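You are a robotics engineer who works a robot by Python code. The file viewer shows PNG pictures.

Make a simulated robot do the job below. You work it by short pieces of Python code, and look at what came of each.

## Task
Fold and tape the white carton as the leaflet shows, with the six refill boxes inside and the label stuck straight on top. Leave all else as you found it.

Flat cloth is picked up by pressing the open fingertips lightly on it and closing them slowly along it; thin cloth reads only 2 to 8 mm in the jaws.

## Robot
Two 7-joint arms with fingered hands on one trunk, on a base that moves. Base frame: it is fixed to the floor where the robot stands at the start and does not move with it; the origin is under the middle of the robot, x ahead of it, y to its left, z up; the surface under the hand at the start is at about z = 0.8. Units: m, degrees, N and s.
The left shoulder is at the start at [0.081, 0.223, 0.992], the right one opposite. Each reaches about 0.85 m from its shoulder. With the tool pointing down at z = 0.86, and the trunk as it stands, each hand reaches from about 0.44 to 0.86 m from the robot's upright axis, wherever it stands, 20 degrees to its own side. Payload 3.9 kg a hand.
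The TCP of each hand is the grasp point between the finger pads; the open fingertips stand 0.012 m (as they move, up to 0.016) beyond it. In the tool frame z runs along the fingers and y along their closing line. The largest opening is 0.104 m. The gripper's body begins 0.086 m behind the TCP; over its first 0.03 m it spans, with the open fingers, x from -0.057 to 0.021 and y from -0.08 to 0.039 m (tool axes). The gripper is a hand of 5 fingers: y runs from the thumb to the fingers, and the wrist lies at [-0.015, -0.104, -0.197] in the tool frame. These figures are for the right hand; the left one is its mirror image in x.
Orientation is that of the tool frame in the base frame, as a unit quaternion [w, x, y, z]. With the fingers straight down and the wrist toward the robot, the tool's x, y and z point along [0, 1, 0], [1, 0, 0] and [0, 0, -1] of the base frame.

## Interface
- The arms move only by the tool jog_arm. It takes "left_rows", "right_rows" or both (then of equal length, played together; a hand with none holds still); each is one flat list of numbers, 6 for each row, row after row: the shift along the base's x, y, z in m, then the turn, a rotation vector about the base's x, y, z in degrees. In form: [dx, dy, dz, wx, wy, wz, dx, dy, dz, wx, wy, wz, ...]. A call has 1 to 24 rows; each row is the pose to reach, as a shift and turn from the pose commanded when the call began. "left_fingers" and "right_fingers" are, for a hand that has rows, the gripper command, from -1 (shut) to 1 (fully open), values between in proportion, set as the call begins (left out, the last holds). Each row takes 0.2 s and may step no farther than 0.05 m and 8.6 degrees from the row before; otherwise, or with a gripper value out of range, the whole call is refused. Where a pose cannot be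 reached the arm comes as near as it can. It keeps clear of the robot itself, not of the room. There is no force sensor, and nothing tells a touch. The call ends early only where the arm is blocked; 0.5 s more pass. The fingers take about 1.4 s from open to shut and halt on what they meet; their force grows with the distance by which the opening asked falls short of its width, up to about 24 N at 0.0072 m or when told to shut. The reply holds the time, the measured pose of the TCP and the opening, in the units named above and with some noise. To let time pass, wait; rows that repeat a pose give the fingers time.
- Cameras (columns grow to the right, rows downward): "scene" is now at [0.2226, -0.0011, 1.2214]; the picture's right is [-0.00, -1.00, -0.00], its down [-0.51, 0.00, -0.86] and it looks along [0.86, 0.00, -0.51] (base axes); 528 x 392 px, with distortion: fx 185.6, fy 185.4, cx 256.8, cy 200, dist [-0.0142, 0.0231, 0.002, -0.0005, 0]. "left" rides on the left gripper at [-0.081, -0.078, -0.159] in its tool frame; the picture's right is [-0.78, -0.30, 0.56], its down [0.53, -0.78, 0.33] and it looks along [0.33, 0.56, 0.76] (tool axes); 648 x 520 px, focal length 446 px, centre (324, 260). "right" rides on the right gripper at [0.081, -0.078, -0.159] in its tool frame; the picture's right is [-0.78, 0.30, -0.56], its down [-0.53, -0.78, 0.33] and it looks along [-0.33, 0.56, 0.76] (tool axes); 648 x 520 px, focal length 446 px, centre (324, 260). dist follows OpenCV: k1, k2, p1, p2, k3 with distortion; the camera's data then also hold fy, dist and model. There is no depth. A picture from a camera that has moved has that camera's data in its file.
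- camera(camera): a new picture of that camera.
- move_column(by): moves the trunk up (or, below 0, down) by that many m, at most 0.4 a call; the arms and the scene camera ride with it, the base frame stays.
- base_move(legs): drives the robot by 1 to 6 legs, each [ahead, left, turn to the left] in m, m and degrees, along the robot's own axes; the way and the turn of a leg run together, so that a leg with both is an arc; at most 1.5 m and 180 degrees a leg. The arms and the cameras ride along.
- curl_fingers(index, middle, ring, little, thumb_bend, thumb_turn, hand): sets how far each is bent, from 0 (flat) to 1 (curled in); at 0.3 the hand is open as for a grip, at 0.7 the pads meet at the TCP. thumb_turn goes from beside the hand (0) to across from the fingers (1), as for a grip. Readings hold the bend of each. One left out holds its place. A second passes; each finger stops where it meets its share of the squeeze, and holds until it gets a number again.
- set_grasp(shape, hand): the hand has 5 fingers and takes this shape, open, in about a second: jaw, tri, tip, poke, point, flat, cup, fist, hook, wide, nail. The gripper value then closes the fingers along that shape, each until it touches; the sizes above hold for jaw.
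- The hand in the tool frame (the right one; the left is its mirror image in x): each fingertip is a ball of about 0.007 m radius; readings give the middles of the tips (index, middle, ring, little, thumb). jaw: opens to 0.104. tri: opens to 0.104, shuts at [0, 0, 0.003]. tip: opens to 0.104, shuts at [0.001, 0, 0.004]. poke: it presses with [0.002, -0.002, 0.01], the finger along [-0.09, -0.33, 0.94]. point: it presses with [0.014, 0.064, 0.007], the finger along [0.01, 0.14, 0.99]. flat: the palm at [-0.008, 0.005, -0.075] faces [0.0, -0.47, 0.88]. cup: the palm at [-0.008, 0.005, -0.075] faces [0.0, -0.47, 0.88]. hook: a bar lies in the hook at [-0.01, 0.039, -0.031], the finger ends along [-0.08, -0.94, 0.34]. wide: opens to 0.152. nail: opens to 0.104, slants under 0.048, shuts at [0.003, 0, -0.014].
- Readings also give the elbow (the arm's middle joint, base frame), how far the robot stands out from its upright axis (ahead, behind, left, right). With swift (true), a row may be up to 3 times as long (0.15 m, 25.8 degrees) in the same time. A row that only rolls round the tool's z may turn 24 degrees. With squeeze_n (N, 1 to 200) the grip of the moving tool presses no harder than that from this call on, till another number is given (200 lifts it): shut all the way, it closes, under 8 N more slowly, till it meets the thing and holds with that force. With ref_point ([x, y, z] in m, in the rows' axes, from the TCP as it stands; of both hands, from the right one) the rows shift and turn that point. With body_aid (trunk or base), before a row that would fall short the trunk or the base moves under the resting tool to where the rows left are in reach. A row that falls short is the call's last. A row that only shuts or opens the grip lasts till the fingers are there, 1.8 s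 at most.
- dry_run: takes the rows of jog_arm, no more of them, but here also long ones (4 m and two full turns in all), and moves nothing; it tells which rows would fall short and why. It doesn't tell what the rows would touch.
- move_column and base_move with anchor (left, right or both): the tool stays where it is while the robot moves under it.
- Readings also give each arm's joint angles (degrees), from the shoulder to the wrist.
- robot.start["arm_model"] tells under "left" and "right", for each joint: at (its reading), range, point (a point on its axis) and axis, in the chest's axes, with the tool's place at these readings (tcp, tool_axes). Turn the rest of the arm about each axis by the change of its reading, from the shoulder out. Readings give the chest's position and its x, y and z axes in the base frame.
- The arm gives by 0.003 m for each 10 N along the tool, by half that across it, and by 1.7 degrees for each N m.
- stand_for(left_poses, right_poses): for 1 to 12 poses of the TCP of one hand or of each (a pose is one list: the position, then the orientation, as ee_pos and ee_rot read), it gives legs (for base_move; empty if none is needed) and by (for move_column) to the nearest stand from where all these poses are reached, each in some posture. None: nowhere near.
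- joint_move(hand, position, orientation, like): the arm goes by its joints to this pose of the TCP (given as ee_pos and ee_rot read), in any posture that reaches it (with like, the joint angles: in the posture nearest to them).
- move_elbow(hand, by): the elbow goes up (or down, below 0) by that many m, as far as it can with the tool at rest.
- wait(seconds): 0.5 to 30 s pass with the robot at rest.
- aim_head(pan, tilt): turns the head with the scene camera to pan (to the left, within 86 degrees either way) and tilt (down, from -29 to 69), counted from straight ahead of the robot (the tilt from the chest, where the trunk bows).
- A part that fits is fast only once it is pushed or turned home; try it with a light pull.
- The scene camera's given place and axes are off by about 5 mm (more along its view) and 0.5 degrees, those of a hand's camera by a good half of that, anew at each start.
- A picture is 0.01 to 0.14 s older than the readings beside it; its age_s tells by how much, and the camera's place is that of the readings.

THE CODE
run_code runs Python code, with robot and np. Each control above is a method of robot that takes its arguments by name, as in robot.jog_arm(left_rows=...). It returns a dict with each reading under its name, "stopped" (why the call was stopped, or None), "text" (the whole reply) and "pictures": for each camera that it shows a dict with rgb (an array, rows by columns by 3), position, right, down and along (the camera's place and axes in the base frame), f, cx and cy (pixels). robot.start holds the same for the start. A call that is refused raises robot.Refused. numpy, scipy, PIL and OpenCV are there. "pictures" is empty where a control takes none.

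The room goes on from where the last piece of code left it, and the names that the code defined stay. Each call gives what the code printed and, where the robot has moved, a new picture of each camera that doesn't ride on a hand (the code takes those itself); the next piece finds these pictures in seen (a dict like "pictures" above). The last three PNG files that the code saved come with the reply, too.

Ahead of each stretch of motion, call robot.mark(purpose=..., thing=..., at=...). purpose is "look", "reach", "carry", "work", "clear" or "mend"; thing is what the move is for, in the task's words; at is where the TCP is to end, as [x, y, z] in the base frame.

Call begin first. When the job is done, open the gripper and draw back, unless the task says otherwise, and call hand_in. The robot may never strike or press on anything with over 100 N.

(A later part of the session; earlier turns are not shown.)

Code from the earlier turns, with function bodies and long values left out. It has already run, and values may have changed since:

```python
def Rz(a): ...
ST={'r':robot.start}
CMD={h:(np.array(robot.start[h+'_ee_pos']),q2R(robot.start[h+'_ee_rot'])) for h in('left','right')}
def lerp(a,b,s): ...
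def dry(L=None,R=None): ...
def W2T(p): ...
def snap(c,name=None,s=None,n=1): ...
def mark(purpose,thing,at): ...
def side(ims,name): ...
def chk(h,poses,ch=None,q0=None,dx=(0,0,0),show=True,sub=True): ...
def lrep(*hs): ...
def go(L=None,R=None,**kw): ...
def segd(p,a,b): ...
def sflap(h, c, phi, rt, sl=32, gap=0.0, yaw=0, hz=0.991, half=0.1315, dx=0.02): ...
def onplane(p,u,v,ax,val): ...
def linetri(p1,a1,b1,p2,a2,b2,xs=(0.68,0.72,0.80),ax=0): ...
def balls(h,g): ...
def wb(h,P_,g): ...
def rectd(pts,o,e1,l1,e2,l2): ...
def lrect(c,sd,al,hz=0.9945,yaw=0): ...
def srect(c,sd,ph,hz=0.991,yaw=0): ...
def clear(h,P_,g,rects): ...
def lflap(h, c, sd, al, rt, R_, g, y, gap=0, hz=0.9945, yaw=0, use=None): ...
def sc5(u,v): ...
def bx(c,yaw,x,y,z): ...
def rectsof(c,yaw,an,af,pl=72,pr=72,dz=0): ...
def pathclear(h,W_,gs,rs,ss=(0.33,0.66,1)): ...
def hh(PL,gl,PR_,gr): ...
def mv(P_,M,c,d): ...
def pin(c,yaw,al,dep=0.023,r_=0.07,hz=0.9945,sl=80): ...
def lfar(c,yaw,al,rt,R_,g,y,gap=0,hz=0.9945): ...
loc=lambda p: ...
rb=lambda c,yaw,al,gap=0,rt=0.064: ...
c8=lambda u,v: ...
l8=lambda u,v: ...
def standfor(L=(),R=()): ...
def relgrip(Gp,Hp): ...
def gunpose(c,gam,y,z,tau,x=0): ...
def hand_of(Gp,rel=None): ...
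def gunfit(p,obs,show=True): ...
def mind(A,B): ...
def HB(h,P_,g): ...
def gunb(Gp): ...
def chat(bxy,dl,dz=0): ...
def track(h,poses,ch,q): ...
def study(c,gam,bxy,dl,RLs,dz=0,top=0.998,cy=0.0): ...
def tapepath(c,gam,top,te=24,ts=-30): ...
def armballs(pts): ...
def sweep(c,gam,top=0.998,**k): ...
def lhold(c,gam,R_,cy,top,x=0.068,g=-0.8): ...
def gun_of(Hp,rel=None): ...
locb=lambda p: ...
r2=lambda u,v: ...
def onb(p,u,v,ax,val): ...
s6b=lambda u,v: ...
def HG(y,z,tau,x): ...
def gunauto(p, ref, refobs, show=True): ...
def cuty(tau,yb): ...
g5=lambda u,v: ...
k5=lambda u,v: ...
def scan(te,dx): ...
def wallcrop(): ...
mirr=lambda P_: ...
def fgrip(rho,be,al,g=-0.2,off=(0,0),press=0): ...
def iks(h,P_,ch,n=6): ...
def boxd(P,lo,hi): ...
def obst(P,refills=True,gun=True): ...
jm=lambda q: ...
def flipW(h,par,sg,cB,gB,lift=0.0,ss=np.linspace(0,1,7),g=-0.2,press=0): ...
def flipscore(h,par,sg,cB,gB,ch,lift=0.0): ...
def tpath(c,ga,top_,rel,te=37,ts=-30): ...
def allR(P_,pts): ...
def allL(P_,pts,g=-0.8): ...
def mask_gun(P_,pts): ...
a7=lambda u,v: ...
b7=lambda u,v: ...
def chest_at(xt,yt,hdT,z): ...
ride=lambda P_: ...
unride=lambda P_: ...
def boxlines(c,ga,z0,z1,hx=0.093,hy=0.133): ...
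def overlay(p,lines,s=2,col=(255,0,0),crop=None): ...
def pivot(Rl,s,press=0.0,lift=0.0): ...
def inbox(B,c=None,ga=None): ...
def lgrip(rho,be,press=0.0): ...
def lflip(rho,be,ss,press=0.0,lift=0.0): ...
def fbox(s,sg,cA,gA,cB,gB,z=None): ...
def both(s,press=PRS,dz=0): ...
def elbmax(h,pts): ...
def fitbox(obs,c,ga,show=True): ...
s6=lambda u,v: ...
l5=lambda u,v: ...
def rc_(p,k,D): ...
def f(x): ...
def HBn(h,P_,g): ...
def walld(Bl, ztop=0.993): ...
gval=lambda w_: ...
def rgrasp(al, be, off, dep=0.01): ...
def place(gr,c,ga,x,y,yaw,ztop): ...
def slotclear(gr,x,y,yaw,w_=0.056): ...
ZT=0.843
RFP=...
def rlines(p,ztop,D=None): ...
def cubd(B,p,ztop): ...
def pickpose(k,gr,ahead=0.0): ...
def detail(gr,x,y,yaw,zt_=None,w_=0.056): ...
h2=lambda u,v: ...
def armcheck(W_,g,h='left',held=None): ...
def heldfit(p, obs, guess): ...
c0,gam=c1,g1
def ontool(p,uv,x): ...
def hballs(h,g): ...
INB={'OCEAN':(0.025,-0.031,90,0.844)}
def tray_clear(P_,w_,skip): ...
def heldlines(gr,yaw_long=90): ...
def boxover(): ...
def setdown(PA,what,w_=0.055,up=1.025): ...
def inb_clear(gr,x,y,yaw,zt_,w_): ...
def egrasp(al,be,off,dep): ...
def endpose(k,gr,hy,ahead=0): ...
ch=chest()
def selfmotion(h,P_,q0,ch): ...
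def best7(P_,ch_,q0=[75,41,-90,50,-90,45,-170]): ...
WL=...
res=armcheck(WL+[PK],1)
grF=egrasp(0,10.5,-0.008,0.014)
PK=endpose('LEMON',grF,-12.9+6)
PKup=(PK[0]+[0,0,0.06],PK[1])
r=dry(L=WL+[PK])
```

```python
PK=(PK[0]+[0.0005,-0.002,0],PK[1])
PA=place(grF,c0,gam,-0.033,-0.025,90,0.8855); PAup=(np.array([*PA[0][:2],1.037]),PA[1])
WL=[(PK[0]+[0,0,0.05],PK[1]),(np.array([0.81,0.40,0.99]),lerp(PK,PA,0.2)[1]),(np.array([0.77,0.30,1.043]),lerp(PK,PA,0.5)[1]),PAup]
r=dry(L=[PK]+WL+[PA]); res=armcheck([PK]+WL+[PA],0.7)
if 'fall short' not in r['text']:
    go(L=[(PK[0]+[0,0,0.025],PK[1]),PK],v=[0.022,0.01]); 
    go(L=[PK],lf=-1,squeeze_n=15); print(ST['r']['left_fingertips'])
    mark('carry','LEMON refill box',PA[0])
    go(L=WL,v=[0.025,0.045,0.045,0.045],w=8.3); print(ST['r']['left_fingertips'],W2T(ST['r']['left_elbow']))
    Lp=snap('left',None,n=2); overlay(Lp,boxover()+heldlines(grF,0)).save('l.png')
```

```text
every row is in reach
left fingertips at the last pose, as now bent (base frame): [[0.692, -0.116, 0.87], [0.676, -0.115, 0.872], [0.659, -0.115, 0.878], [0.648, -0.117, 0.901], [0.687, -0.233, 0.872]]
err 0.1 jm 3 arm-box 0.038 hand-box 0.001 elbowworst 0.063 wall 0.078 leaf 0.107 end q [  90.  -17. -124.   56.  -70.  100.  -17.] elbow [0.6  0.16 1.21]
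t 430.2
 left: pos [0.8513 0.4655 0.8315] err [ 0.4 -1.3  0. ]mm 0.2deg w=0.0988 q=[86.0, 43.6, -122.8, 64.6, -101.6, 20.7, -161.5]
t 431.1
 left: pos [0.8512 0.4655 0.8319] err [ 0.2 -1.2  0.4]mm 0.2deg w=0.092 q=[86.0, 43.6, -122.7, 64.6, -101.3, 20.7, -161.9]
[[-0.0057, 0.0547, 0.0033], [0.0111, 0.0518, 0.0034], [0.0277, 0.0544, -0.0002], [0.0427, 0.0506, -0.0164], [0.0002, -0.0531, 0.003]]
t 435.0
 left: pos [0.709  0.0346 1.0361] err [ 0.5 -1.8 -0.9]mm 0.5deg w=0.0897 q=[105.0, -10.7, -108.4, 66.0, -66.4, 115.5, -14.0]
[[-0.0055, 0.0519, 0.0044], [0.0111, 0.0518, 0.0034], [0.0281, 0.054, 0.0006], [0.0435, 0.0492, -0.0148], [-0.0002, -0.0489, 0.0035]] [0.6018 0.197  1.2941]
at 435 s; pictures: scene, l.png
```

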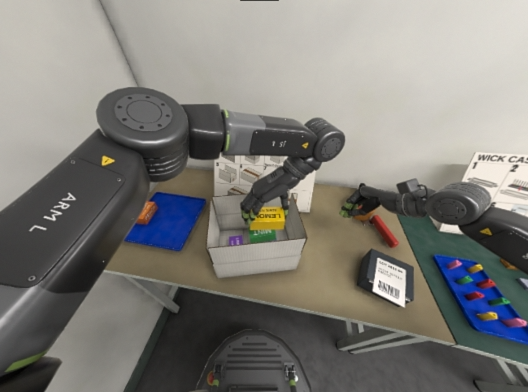

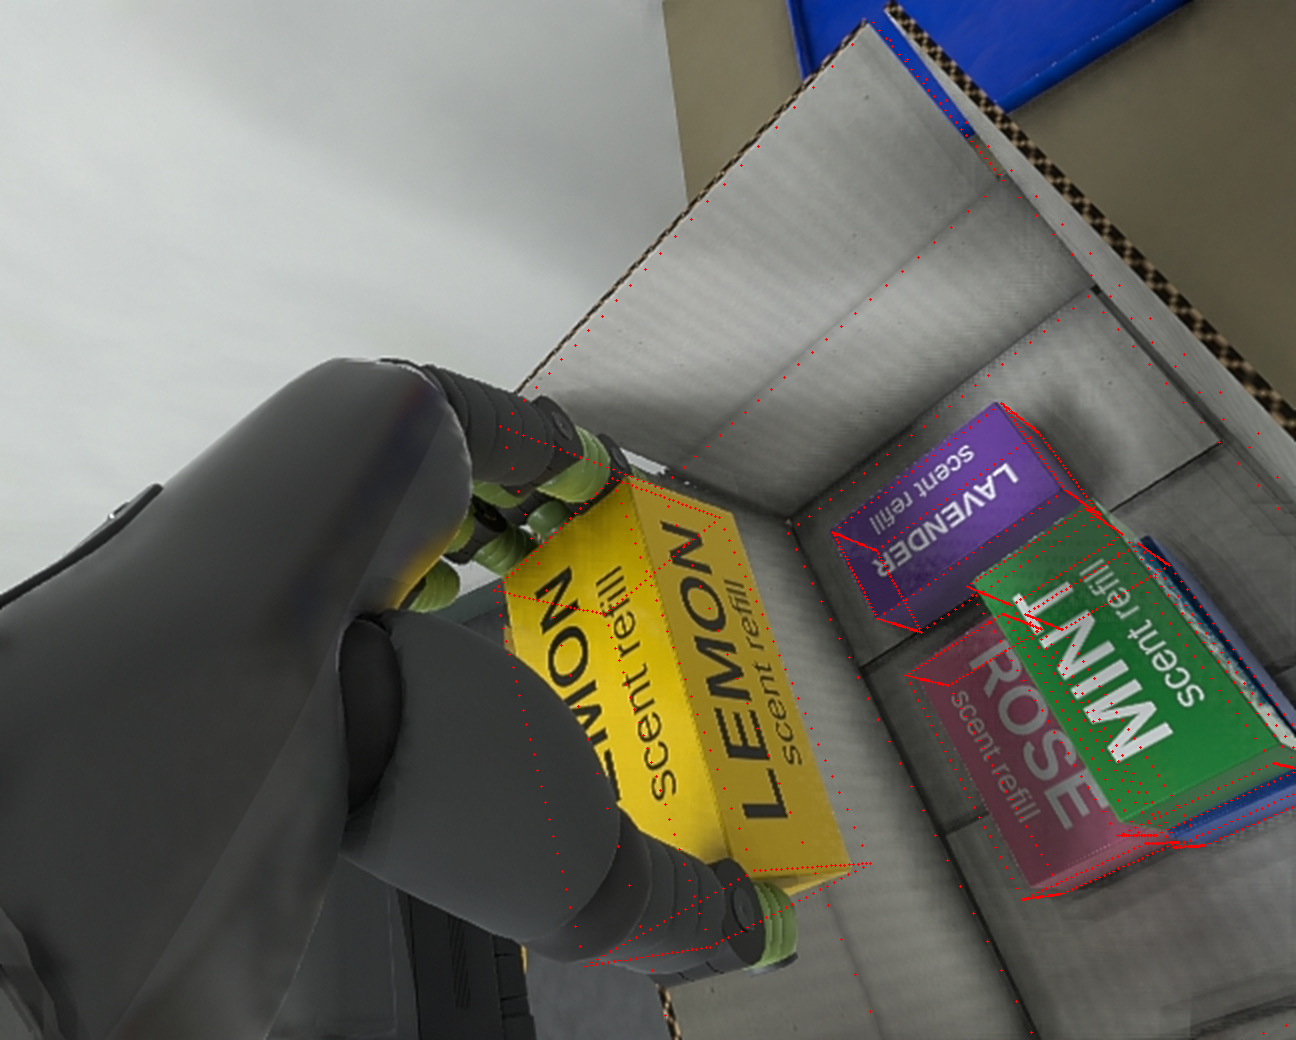

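```python
setdown(PA,'LEMON refill box',0.099); INB['LEMON']=(-0.032,-0.024,86,0.884)
Lp=snap('left',None,n=2); overlay(Lp,boxover()).save('l.png')
```

```text
t 437.1
 left: pos [0.708  0.036  0.8734] err [-0.5 -0.4 -0.6]mm 0.2deg w=0.0897 q=[78.9, -11.6, -103.6, 58.1, -92.5, 112.5, -14.4]
 live left [0.7087 0.0355 0.8718] err [ 0.2 -0.9 -2.2] 0.37 bend [0.35, 0.35, 0.34, 0.39, 0.37, 0.98] 
   tips [[0.6977, 0.0864, 0.8663], [0.6823, 0.0815, 0.8702], [0.7228, -0.0113, 0.8685]]
at 441 s; pictures: scene, l.png
```

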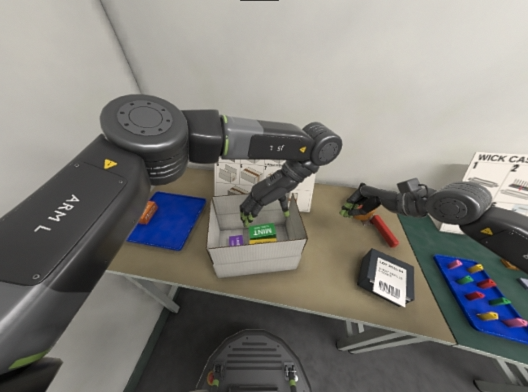

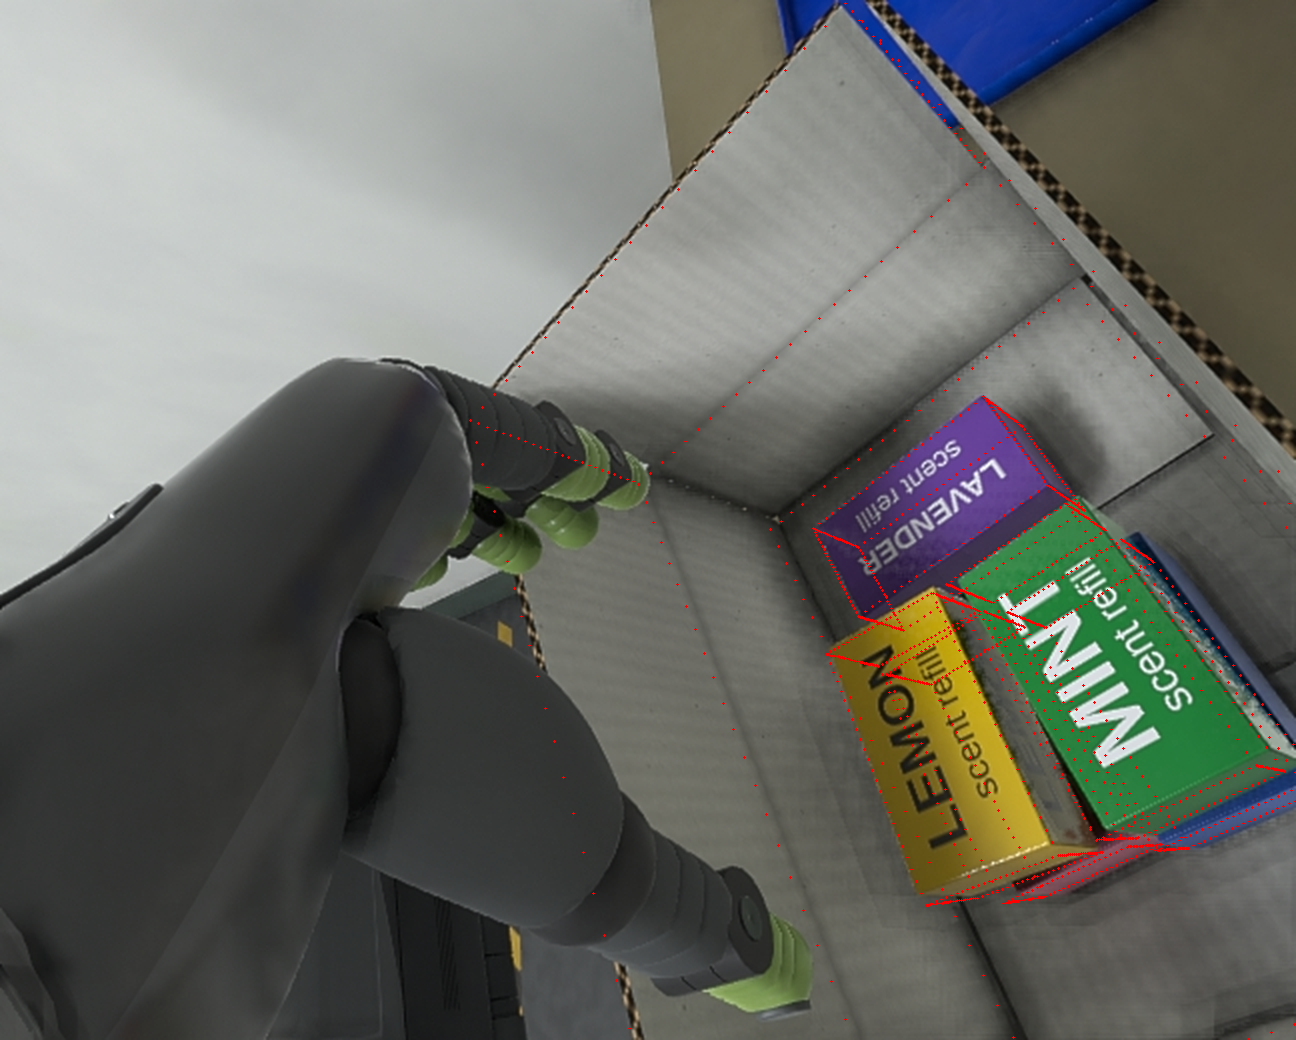

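```python
INB['LEMON']=(-0.033,-0.022,86,0.884)
grP=rgrasp(-2,-2,-0.003,0.013)
print(detail(grP,-0.005,0.069,90,0.885,0.052),'|',inb_clear(grP,-0.005,0.069,90,0.885,0.052))
RFP['PEACH']=(0.7958,0.5475,3.0)
PK=pickpose('PEACH',grP,-0.002); print(tray_clear(PK,0.058,'')); PKup=(PK[0]+[0,-0.004,0.06],PK[1])
WL=[(np.array([0.735,0.26,1.035]),lerp(CMD['left'],PK,0.4)[1]),(np.array([0.78,0.46,0.97]),lerp(CMD['left'],PK,0.9)[1]),PKup]
res=armcheck(WL+[PK],0.1); print(res[:,3].round(3))
r=dry(L=WL+[PK])
if 'fall short' not in r['text']:
    mark('reach','PEACH refill box',PK[0])
    go(L=WL,lf=gval(0.058),v=0.045,w=8); print(W2T(ST['r']['left_elbow']))
    Lp=snap('left',None,n=2)
    overlay(Lp,sum([rlines(RFP[k],ZT) for k in RFP if k not in INB],[])).save('l.png')
```

```text
N:25(lmcp) F:22(cam) R:69(wrist) L:5(mpip) | OCEAN:28(ttip) MINT:2(tip_) LAV:18(ttip) ROSE:24(ttip) LEMON:1(tip_)
PEACH:4(rtip) low 0.821 wall 0.016
err 0.0 jm 3 arm-box 0.164 hand-box 0.029 elbowworst 0.096 wall 0.016 leaf 0.199 end q [  87.   33. -131.   54. -107.   66.  -60.] elbow [0.53 0.43 1.19]
[0.059 0.052 0.029 0.03  0.035 0.033 0.043 0.065 0.09  0.12  0.151 0.166 0.165 0.17  0.181 0.173 0.168]
every row is in reach
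left fingertips at the last pose, as now bent (base frame): [[0.944, 0.339, 0.831], [0.927, 0.343, 0.83], [0.912, 0.347, 0.833], [0.895, 0.349, 0.851], [0.91, 0.231, 0.828]]
t 444.7
 left: pos [0.7967 0.5443 0.8944] err [-2.1  2.3  1.6]mm 0.3deg w=0.057 q=[93.0, 38.6, -124.7, 63.3, -112.1, 74.3, -60.8]
[0.5128 0.4553 1.2254]
at 445 s; pictures: scene, l.png
```

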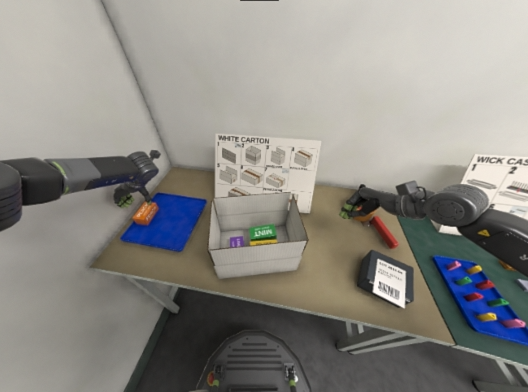

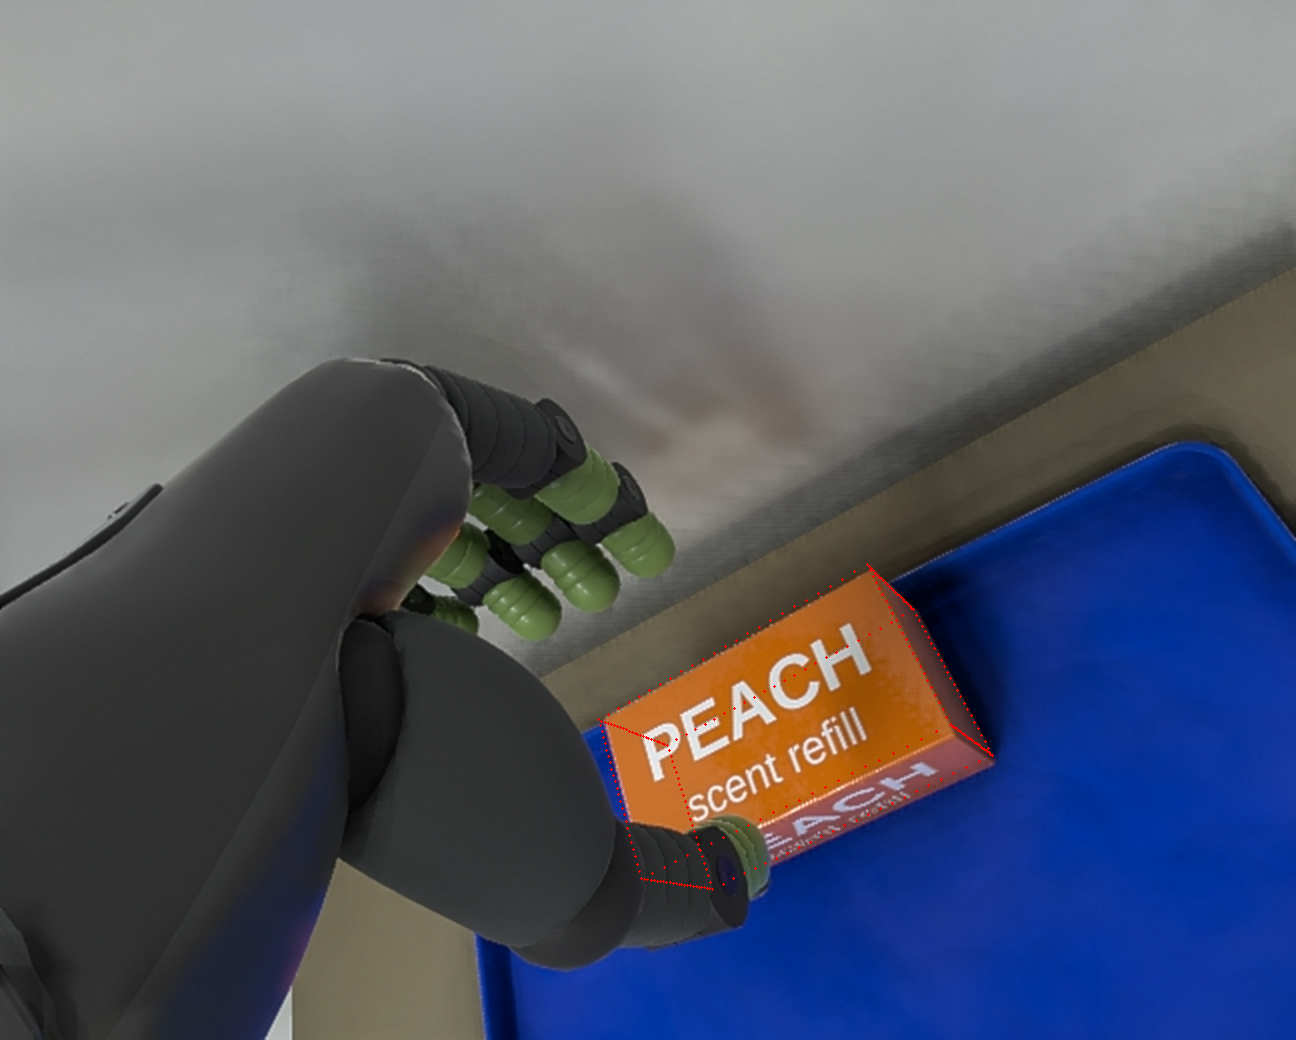

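```python
PK=pickpose('PEACH',grP,-0.0015)
PA=place(grP,c0,gam,-0.005,0.071,90,0.8855); PAup=(np.array([*PA[0][:2],1.037]),PA[1])
WL=[(PK[0]+[0,-0.008,0.05],PK[1]),(np.array([0.765,0.43,0.985]),lerp(PK,PA,0.2)[1]),(np.array([0.73,0.30,1.04]),lerp(PK,PA,0.6)[1]),PAup]
r=dry(L=[PK]+WL+[PA])
if 'fall short' not in r['text']:
    go(L=[(PK[0]+[0,0,0.025],PK[1]),PK],v=[0.022,0.01],quiet=True); 
    go(L=[PK],lf=-1,squeeze_n=15); print(ST['r']['left_fingertips'])
    mark('carry','PEACH refill box',PA[0])
    go(L=WL,v=[0.025,0.045,0.045,0.045],w=8.3); print(ST['r']['left_fingertips'],W2T(ST['r']['left_elbow']))
    Lp=snap('left',None,n=2); overlay(Lp,boxover()+heldlines(grP)).save('l.png')
```

```text
every row is in reach
left fingertips at the last pose, as now bent (base frame): [[0.715, -0.043, 0.873], [0.698, -0.042, 0.872], [0.682, -0.042, 0.875], [0.667, -0.041, 0.887], [0.71, -0.114, 0.871]]
t 447.3
 left: pos [0.7993 0.5477 0.8341] err [0.6 1.1 1.3]mm 0.3deg w=0.0425 q=[84.8, 34.8, -124.5, 54.6, -112.6, 68.3, -60.4]
[[-0.0063, 0.028, 0.0039], [0.0105, 0.028, 0.0031], [0.0274, 0.028, -0.0001], [0.042, 0.0274, -0.0119], [-0.0011, -0.0303, 0.0036]]
t 450.9
 left: pos [0.7022 0.137  1.0389] err [0.9 2.4 1.9]mm 0.2deg w=0.0399 q=[114.0, 3.3, -116.8, 90.4, -70.6, 105.1, -5.3]
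[[-0.0056, 0.0268, 0.0035], [0.0105, 0.028, 0.0031], [0.0274, 0.028, -0.0001], [0.042, 0.0274, -0.0119], [0.0019, -0.0298, 0.0026]] [0.584  0.2735 1.3445]
at 451 s; pictures: scene, l.png
```

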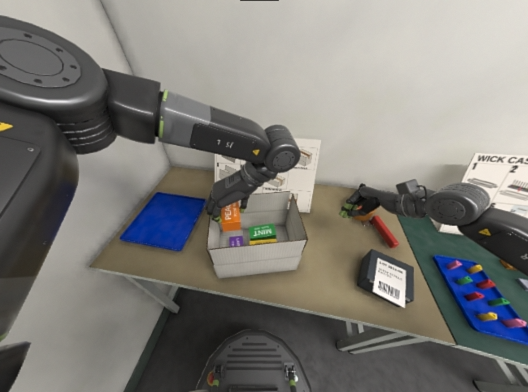

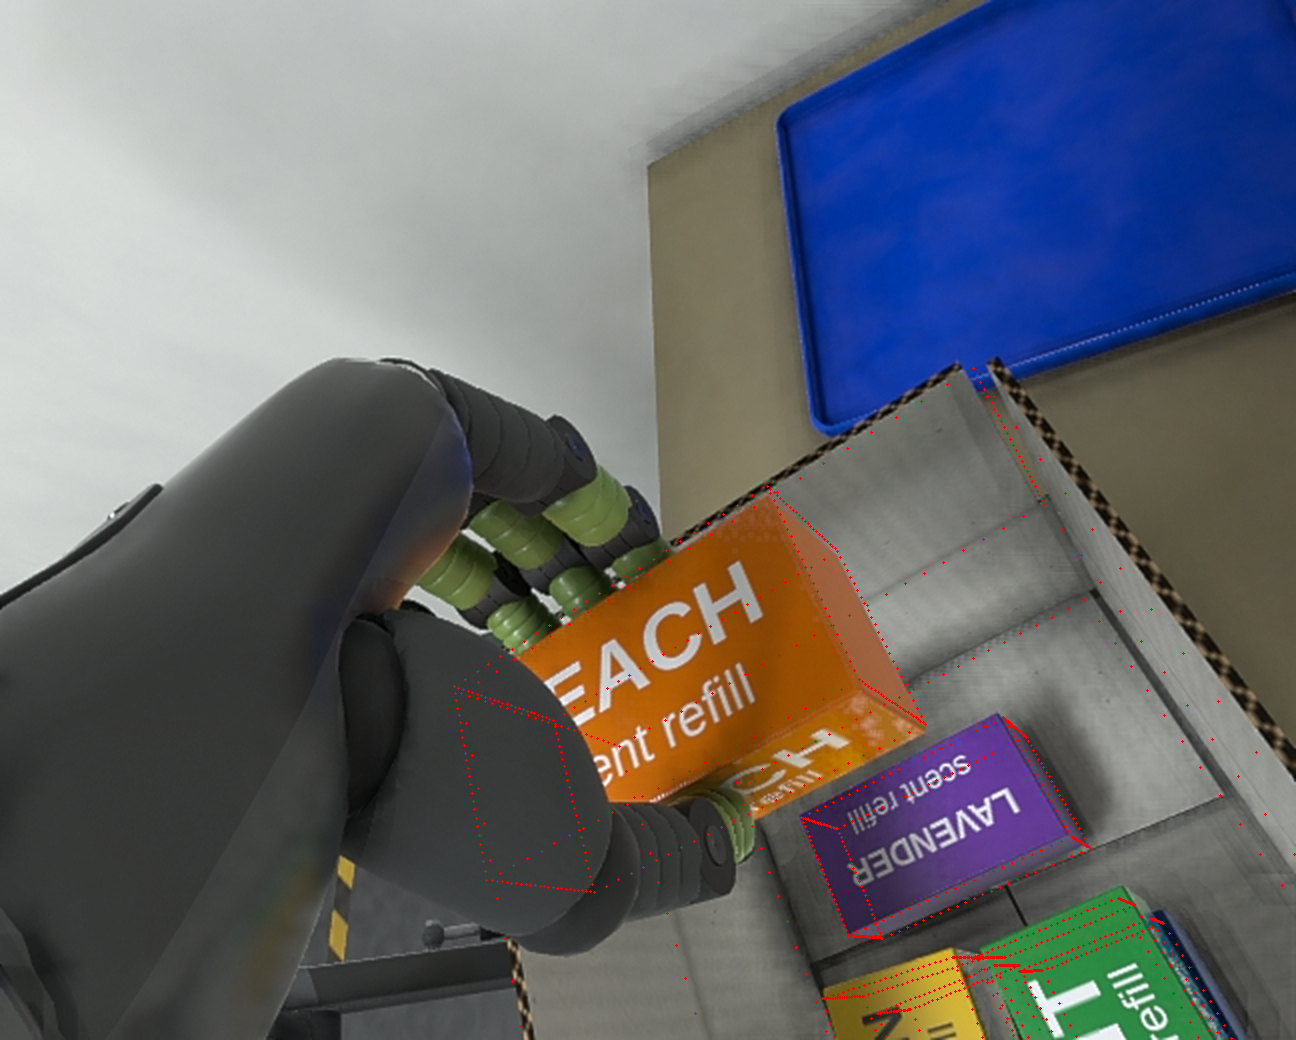

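```python
PA=place(grP,c0,gam,-0.004,0.0715,90,0.8855)
setdown(PA,'PEACH refill box',0.052); INB['PEACH']=(-0.004,0.0715,0,0.885)
Lp=snap('left',None,n=2); overlay(Lp,boxover()).save('l.png')
S=snap('scene',None,n=6); overlay(S,boxlines(c0,gam,0.90,0.991,0.0915,0.1315),6,crop=(185,165,355,315)).save('s.png')
```

```text
t 453.5
 left: pos [0.7031 0.1361 0.8769] err [0.9 0.7 1.6]mm 0.2deg w=0.0408 q=[94.8, -0.5, -124.3, 83.8, -84.1, 95.3, -1.0]
 live left [0.703  0.1373 0.8762] err [0.9 2.  0.9] 0.16 bend [0.55, 0.55, 0.55, 0.57, 0.55, 1.0] 
   tips [[0.7005, 0.1647, 0.8738], [0.6846, 0.1595, 0.8736], [0.7125, 0.1091, 0.8727]]
at 457 s; pictures: scene, l.png, s.png
```

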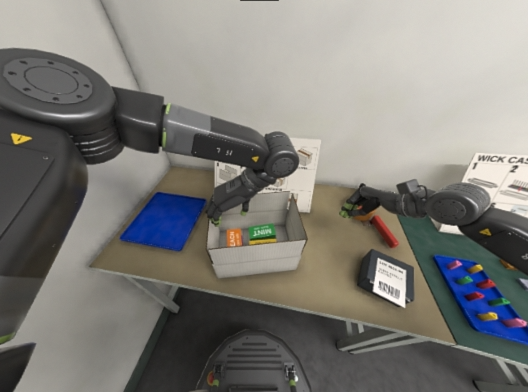

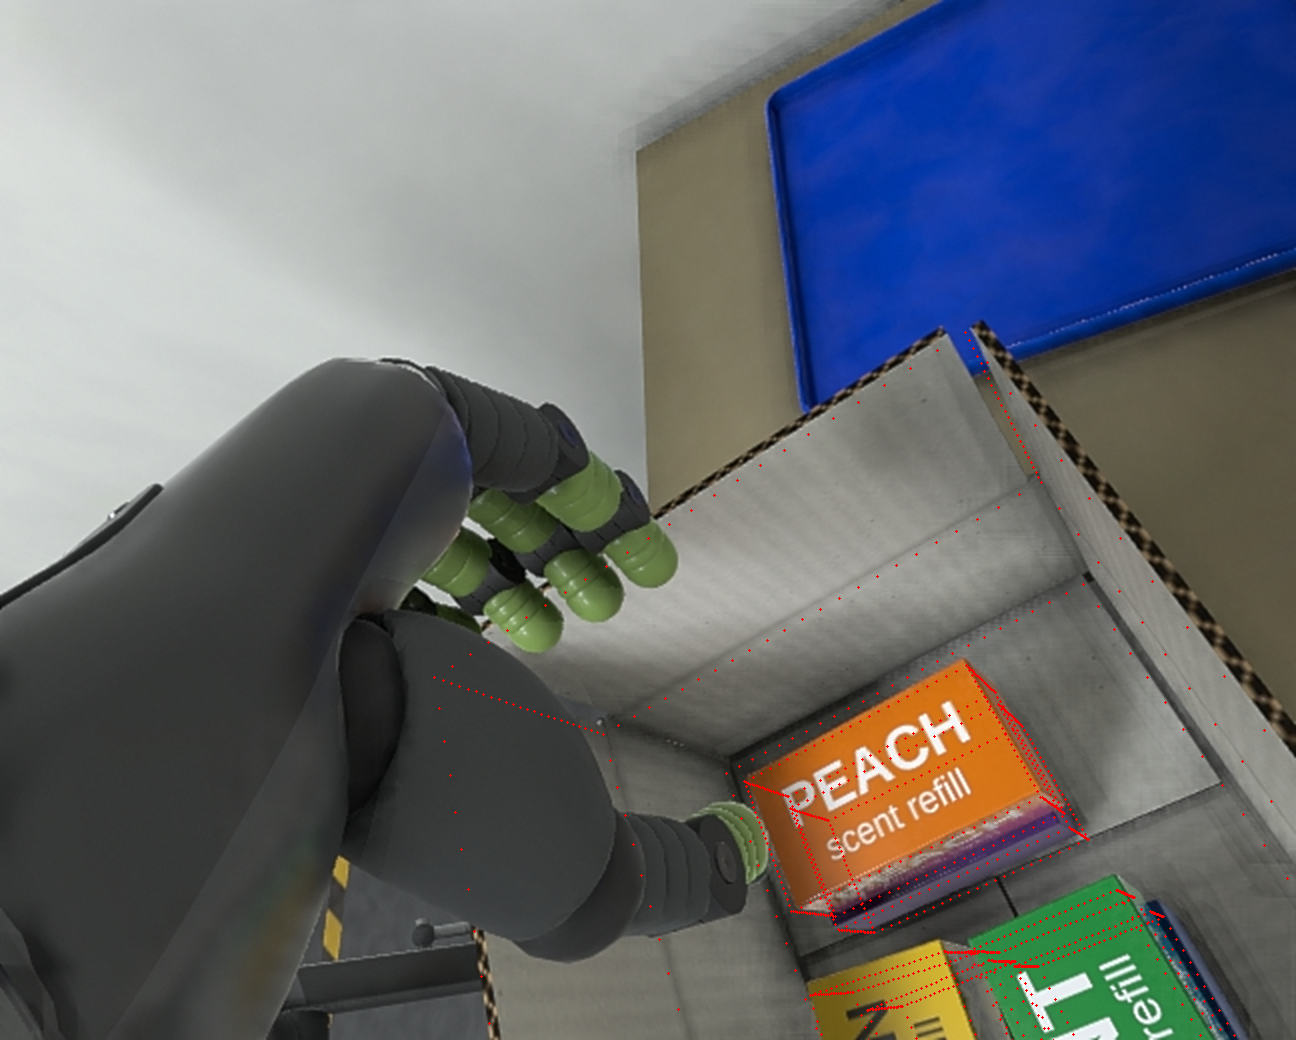

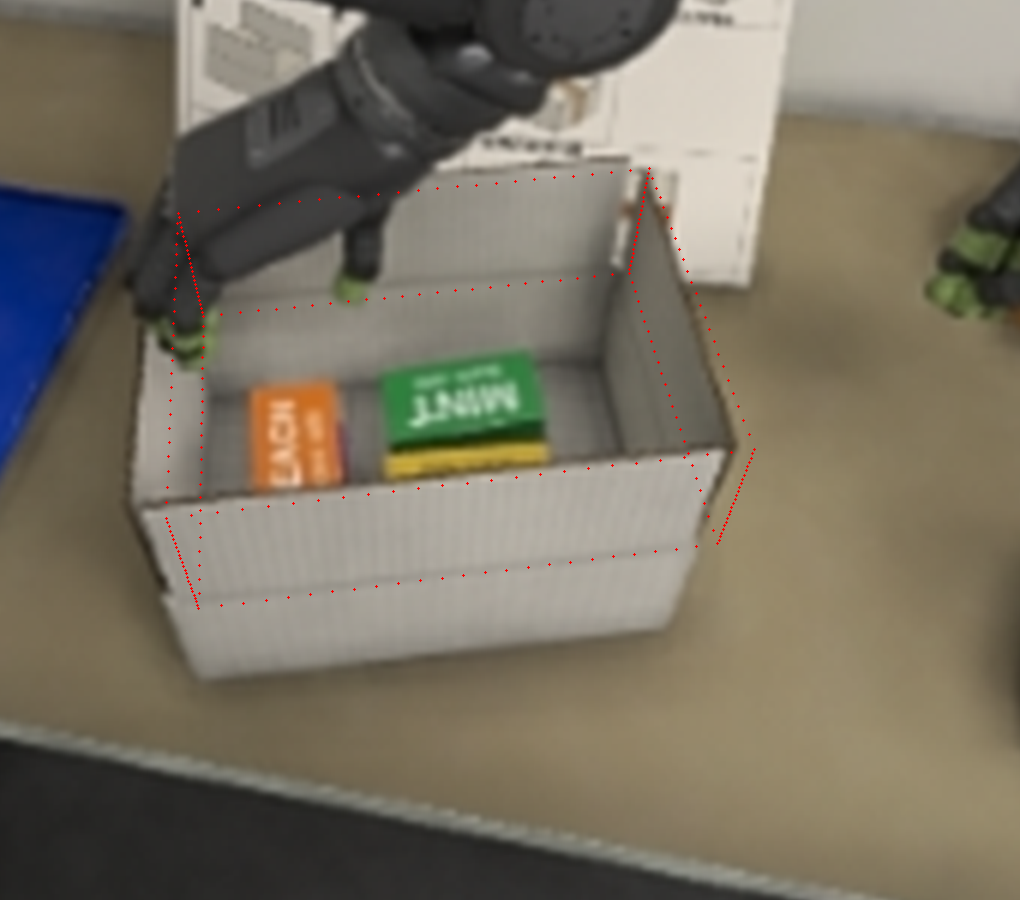

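```python
Rp=snap('right',None,n=2); overlay(Rp,boxlines(c0,gam,0.901,0.991,0.0915,0.1315)+boxlines(c0,gam,0.801,0.801)).save('r.png')
fitbox([(Lp,h2(1036,477),(0.09,0.13,0.901),1),(Lp,h2(1086,575),(0.09,0.13,0.808),1),(Lp,h2(733,757),(-0.09,0.13,0.808),1),(Lp,h2(606,722),(-0.09,0.13,0.901),1),(Lp,h2(999,877),(0,0.042,0.806),1)],c0,gam)
HS,HL=0.901,0.9045
PH=[(-3,0.066),(20,0.068),(40,0.069),(60,0.070),(80,0.070),(98,0.068)]
sf=lambda h,p,r,**k:sflap(h,c0,p,r,yaw=gam,hz=HS,**k)
FL=[sf('left',*p) for p in PH]; FR=[sf('right',*p) for p in PH]
pl_,pr_=sf('left',-3,0.066,gap=0.016),sf('right',-3,0.066,gap=0.016)
L0=[(np.array([*(CMD['left'][0]*0.4+pl_[0]*0.6)[:2],1.035]),lerp(CMD['left'],pl_,0.5)[1]),(pl_[0]+Rz(gam)@[0,0.008,0.05],lerp(CMD['left'],pl_,0.9)[1]),pl_]
R0=[lerp(CMD['right'],pr_,0.4),lerp(CMD['right'],pr_,0.8),pr_]
res=armcheck(L0,-0.8); print(res[:,3].round(3))
_=chk('left',L0+FL); _=chk('right',R0+FR); _=dry(L=L0+FL,R=R0+FR)
print([hh(a,-0.8,b,-0.8) for a,b in zip(FL,FR)][-2:],[locb(p[0]).tolist() for p in FL])
```

```text
box [ 0.7259  0.0712 16.9033] res mm [ 2.4 -0.9  1.9 -2.2 -4.8  2.9  1.2  0.  -1.7 -0.4]
err 0.0 jm 9 arm-box 0.160 hand-box 0.019 elbowworst 0.029 wall 0.041 leaf 0.230 end q [ 107.   63. -131.  129. -152.   36.  -61.] elbow [0.39 0.53 1.26]
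[0.039 0.033 0.028 0.025 0.024 0.025 0.028 0.027 0.027 0.025 0.027 0.03  0.035 0.024 0.019]
l 0 [ 115   32 -115  126 -110   87  -27] err 0mm 0.0deg elbow [0.52 0.42 1.33] wrist [0.59 0.15 1.23]
l 1 [  87   67  -95  134 -134   59  -74] err 0mm 0.0deg elbow [0.37 0.53 1.21] wrist [0.55 0.29 1.18]
l 2 [  67   68  -85  129 -141   46  -84] err 0mm 0.0deg elbow [0.36 0.53 1.17] wrist [0.56 0.31 1.12]
l 3 [  63   65  -79  129 -142   50  -84] err 0mm 0.0deg elbow [0.37 0.53 1.15] wrist [0.56 0.3  1.13]
l 4 [  61   59  -76  129 -144   56  -83] err 0mm 0.0deg elbow [0.39 0.52 1.14] wrist [0.57 0.27 1.13]
l 5 [  58   54  -74  127 -147   59  -82] err 0mm 0.0deg elbow [0.41 0.5  1.12] wrist [0.58 0.25 1.12]
l 6 [  56   50  -74  125 -150   61  -81] err 0mm 0.0deg elbow [0.43 0.49 1.1 ] wrist [0.59 0.23 1.11]
l 7 [  53   47  -74  123 -153   61  -81] err 0mm 0.0deg elbow [0.43 0.48 1.08] wrist [0.59 0.22 1.09]
l 8 [  51   45  -73  122 -156   60  -81] err 0mm 0.0deg elbow [0.43 0.47 1.07] wrist [0.59 0.21 1.08]
r 0 [  30   66  -32  116 -106   52 -138] err 0mm 0.0deg elbow [ 0.49 -0.49  1.1 ] wrist [ 0.71 -0.29  1.15]
r 1 [  38   60  -42  114 -112   52 -134] err 0mm 0.0deg elbow [ 0.52 -0.47  1.09] wrist [ 0.72 -0.25  1.13]
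r 2 [  43   58  -49  113 -114   50 -131] err 0mm 0.0deg elbow [ 0.54 -0.46  1.1 ] wrist [ 0.73 -0.23  1.12]
r 3 [  47   58  -55  114 -116   49 -127] err 0mm 0.0deg elbow [ 0.55 -0.46  1.1 ] wrist [ 0.72 -0.21  1.13]
r 4 [  51   55  -59  116 -121   50 -120] err 0mm 0.0deg elbow [ 0.56 -0.45  1.1 ] wrist [ 0.72 -0.19  1.13]
r 5 [  54   52  -64  116 -126   50 -114] err 0mm 0.0deg elbow [ 0.57 -0.43  1.1 ] wrist [ 0.71 -0.16  1.12]
r 6 [  54   50  -67  116 -131   49 -110] err 0mm 0.0deg elbow [ 0.58 -0.42  1.09] wrist [ 0.7  -0.14  1.11]
r 7 [  53   48  -69  115 -134   48 -108] err 0mm 0.0deg elbow [ 0.59 -0.41  1.09] wrist [ 0.7  -0.13  1.09]
r 8 [  52   47  -71  114 -136   47 -107] err 0mm 0.0deg elbow [ 0.59 -0.41  1.08] wrist [ 0.7  -0.13  1.08]
every row is in reach
left fingertips at the last pose, as now bent (base frame): [[0.764, -0.096, 0.918], [0.765, -0.082, 0.909], [0.765, -0.065, 0.903], [0.767, -0.047, 0.906], [0.698, -0.091, 0.916]]
right fingertips at the last pose, as now bent (base frame): [[0.736, -0.203, 0.918], [0.734, -0.218, 0.909], [0.736, -0.233, 0.904], [0.773, -0.253, 0.905], [0.733, -0.211, 0.917]]
['hands 102 (itip,itip)', 'hands 91 (itip,itip)'] [[0.02, 0.1504, 0.9661], [0.02, 0.1223, 0.97], [0.02, 0.0976, 0.9627], [0.02, 0.0776, 0.9476], [0.02, 0.0659, 0.9321], [0.02, 0.0604, 0.9182]]
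at 457 s; pictures: scene, r.png
```

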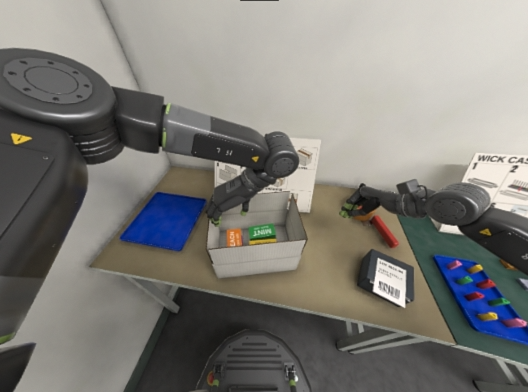

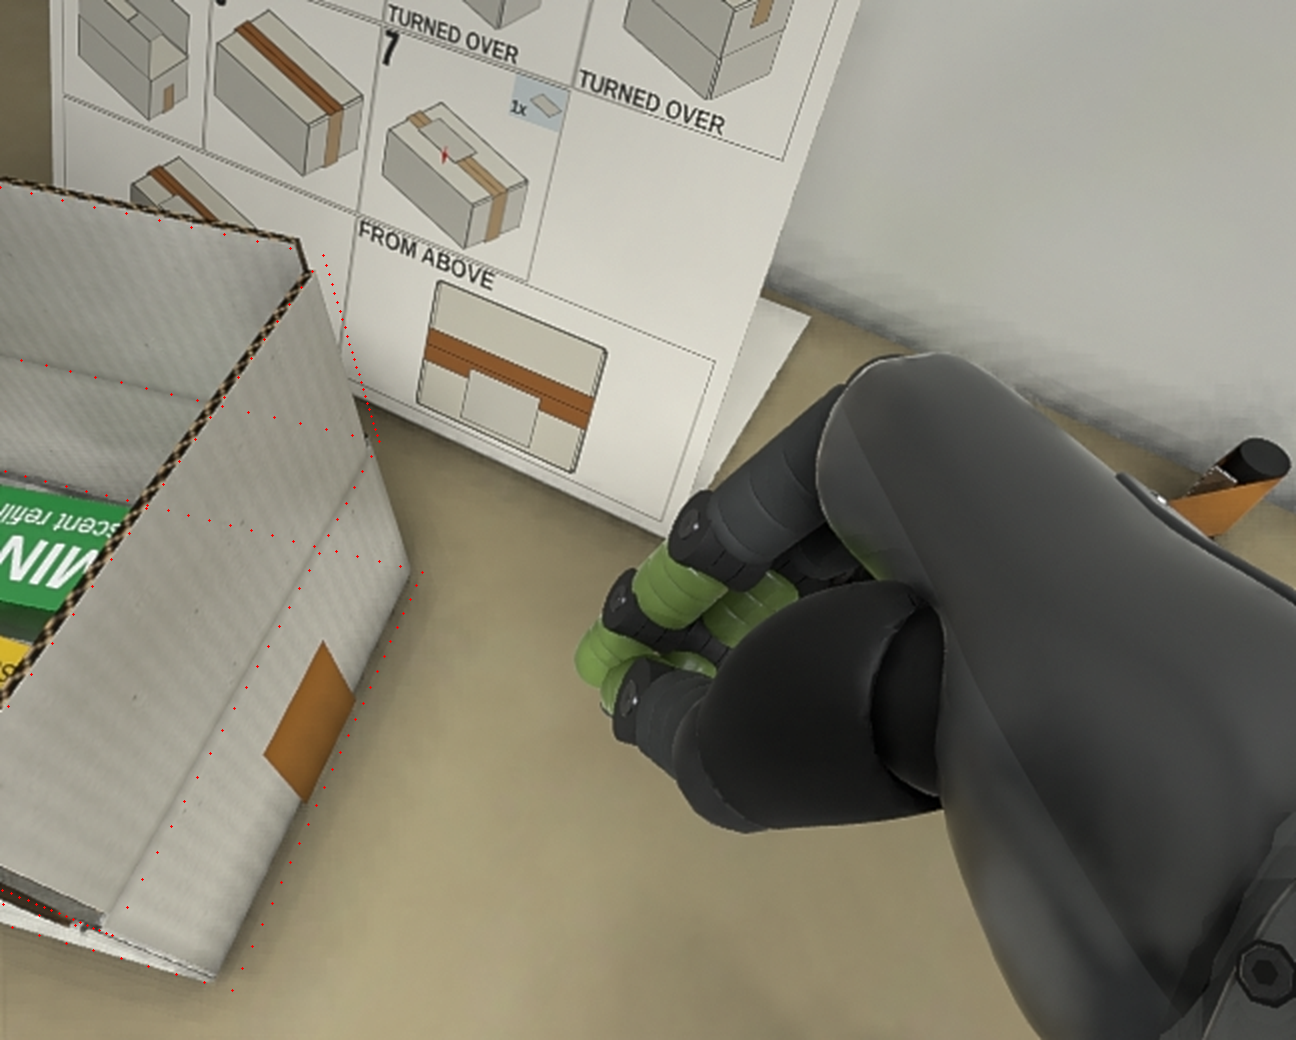

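```python
c0=(0.7245,0.072); gam=16.7
PH=[(-3,0.066),(20,0.068),(40,0.069),(60,0.070),(80,0.072),(98,0.073)]
FL=[sf('left',*p) for p in PH]; FR=[sf('right',*p) for p in PH]
pl_,pr_=sf('left',-3,0.066,gap=0.016),sf('right',-3,0.066,gap=0.016)
L0=[(np.array([*(CMD['left'][0]*0.4+pl_[0]*0.6)[:2],1.035]),lerp(CMD['left'],pl_,0.5)[1]),(pl_[0]+Rz(gam)@[0,0.008,0.05],lerp(CMD['left'],pl_,0.9)[1]),pl_]
R0=[lerp(CMD['right'],pr_,0.4),lerp(CMD['right'],pr_,0.8),pr_]
mark('reach','short top flaps of the white carton',FL[0][0])
go(L=L0,R=R0,lf=-0.8,rf=-0.86,squeeze_n=200,v=0.035,w=8,quiet=True); print(ST['r']['left_fingertips'],ST['r']['right_fingertips'])
mark('work','short top flaps of the white carton',FL[-1][0])
go(L=FL,R=FR,v=0.012); lrep()
S=snap('scene',None,n=3); Lp=snap('left'); Rp=snap('right')
BLc=boxlines(c0,gam,0.801,HS,0.0915,0.1315)
side([overlay(Lp,BLc,1),overlay(Rp,BLc,1)],'H.png'); overlay(S,BLc,6,crop=(185,165,355,315)).save('s.png')
```

```text
[[-0.0056, 0.0121, 0.0038], [0.0106, 0.0121, 0.0044], [0.0285, 0.0133, 0.0005], [0.0425, 0.0146, -0.0122], [0.0002, -0.0132, 0.0033]] [[0.0063, 0.012, 0.0049], [-0.0106, 0.0133, 0.0039], [-0.0275, 0.0131, 0.0007], [-0.0427, 0.0149, -0.0121], [0.0003, -0.0123, 0.0029]]
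t 463.8
 left: pos [0.7287 0.133  0.922 ] err [1.  2.2 4.5]mm 0.2deg w=0.0108 q=[86.4, 43.9, -113.9, 122.0, -159.0, 49.8, -52.6]
 right: pos [0.7594 0.0241 0.9205] err [-0.2 -0.5  3. ]mm 0.5deg w=0.0104 q=[32.9, 36.2, -44.6, 114.7, -139.8, 61.6, -121.7]
 live left [0.7285 0.1319 0.9203] err [0.8 1.  2.8] 0.15 bend [0.66, 0.66, 0.68, 0.66, 0.66, 1.0] 
   tips [[0.7427, 0.1286, 0.9202], [0.7382, 0.1417, 0.911], [0.7163, 0.1266, 0.9174]]
 live right [0.7612 0.0255 0.9201] err [1.6 0.9 2.6] 0.52 bend [0.65, 0.66, 0.67, 0.66, 0.66, 1.0] 
   tips [[0.7714, 0.0362, 0.9189], [0.776, 0.0227, 0.9113], [0.7489, 0.0237, 0.9177]]
at 464 s; pictures: scene, H.png, s.png
```

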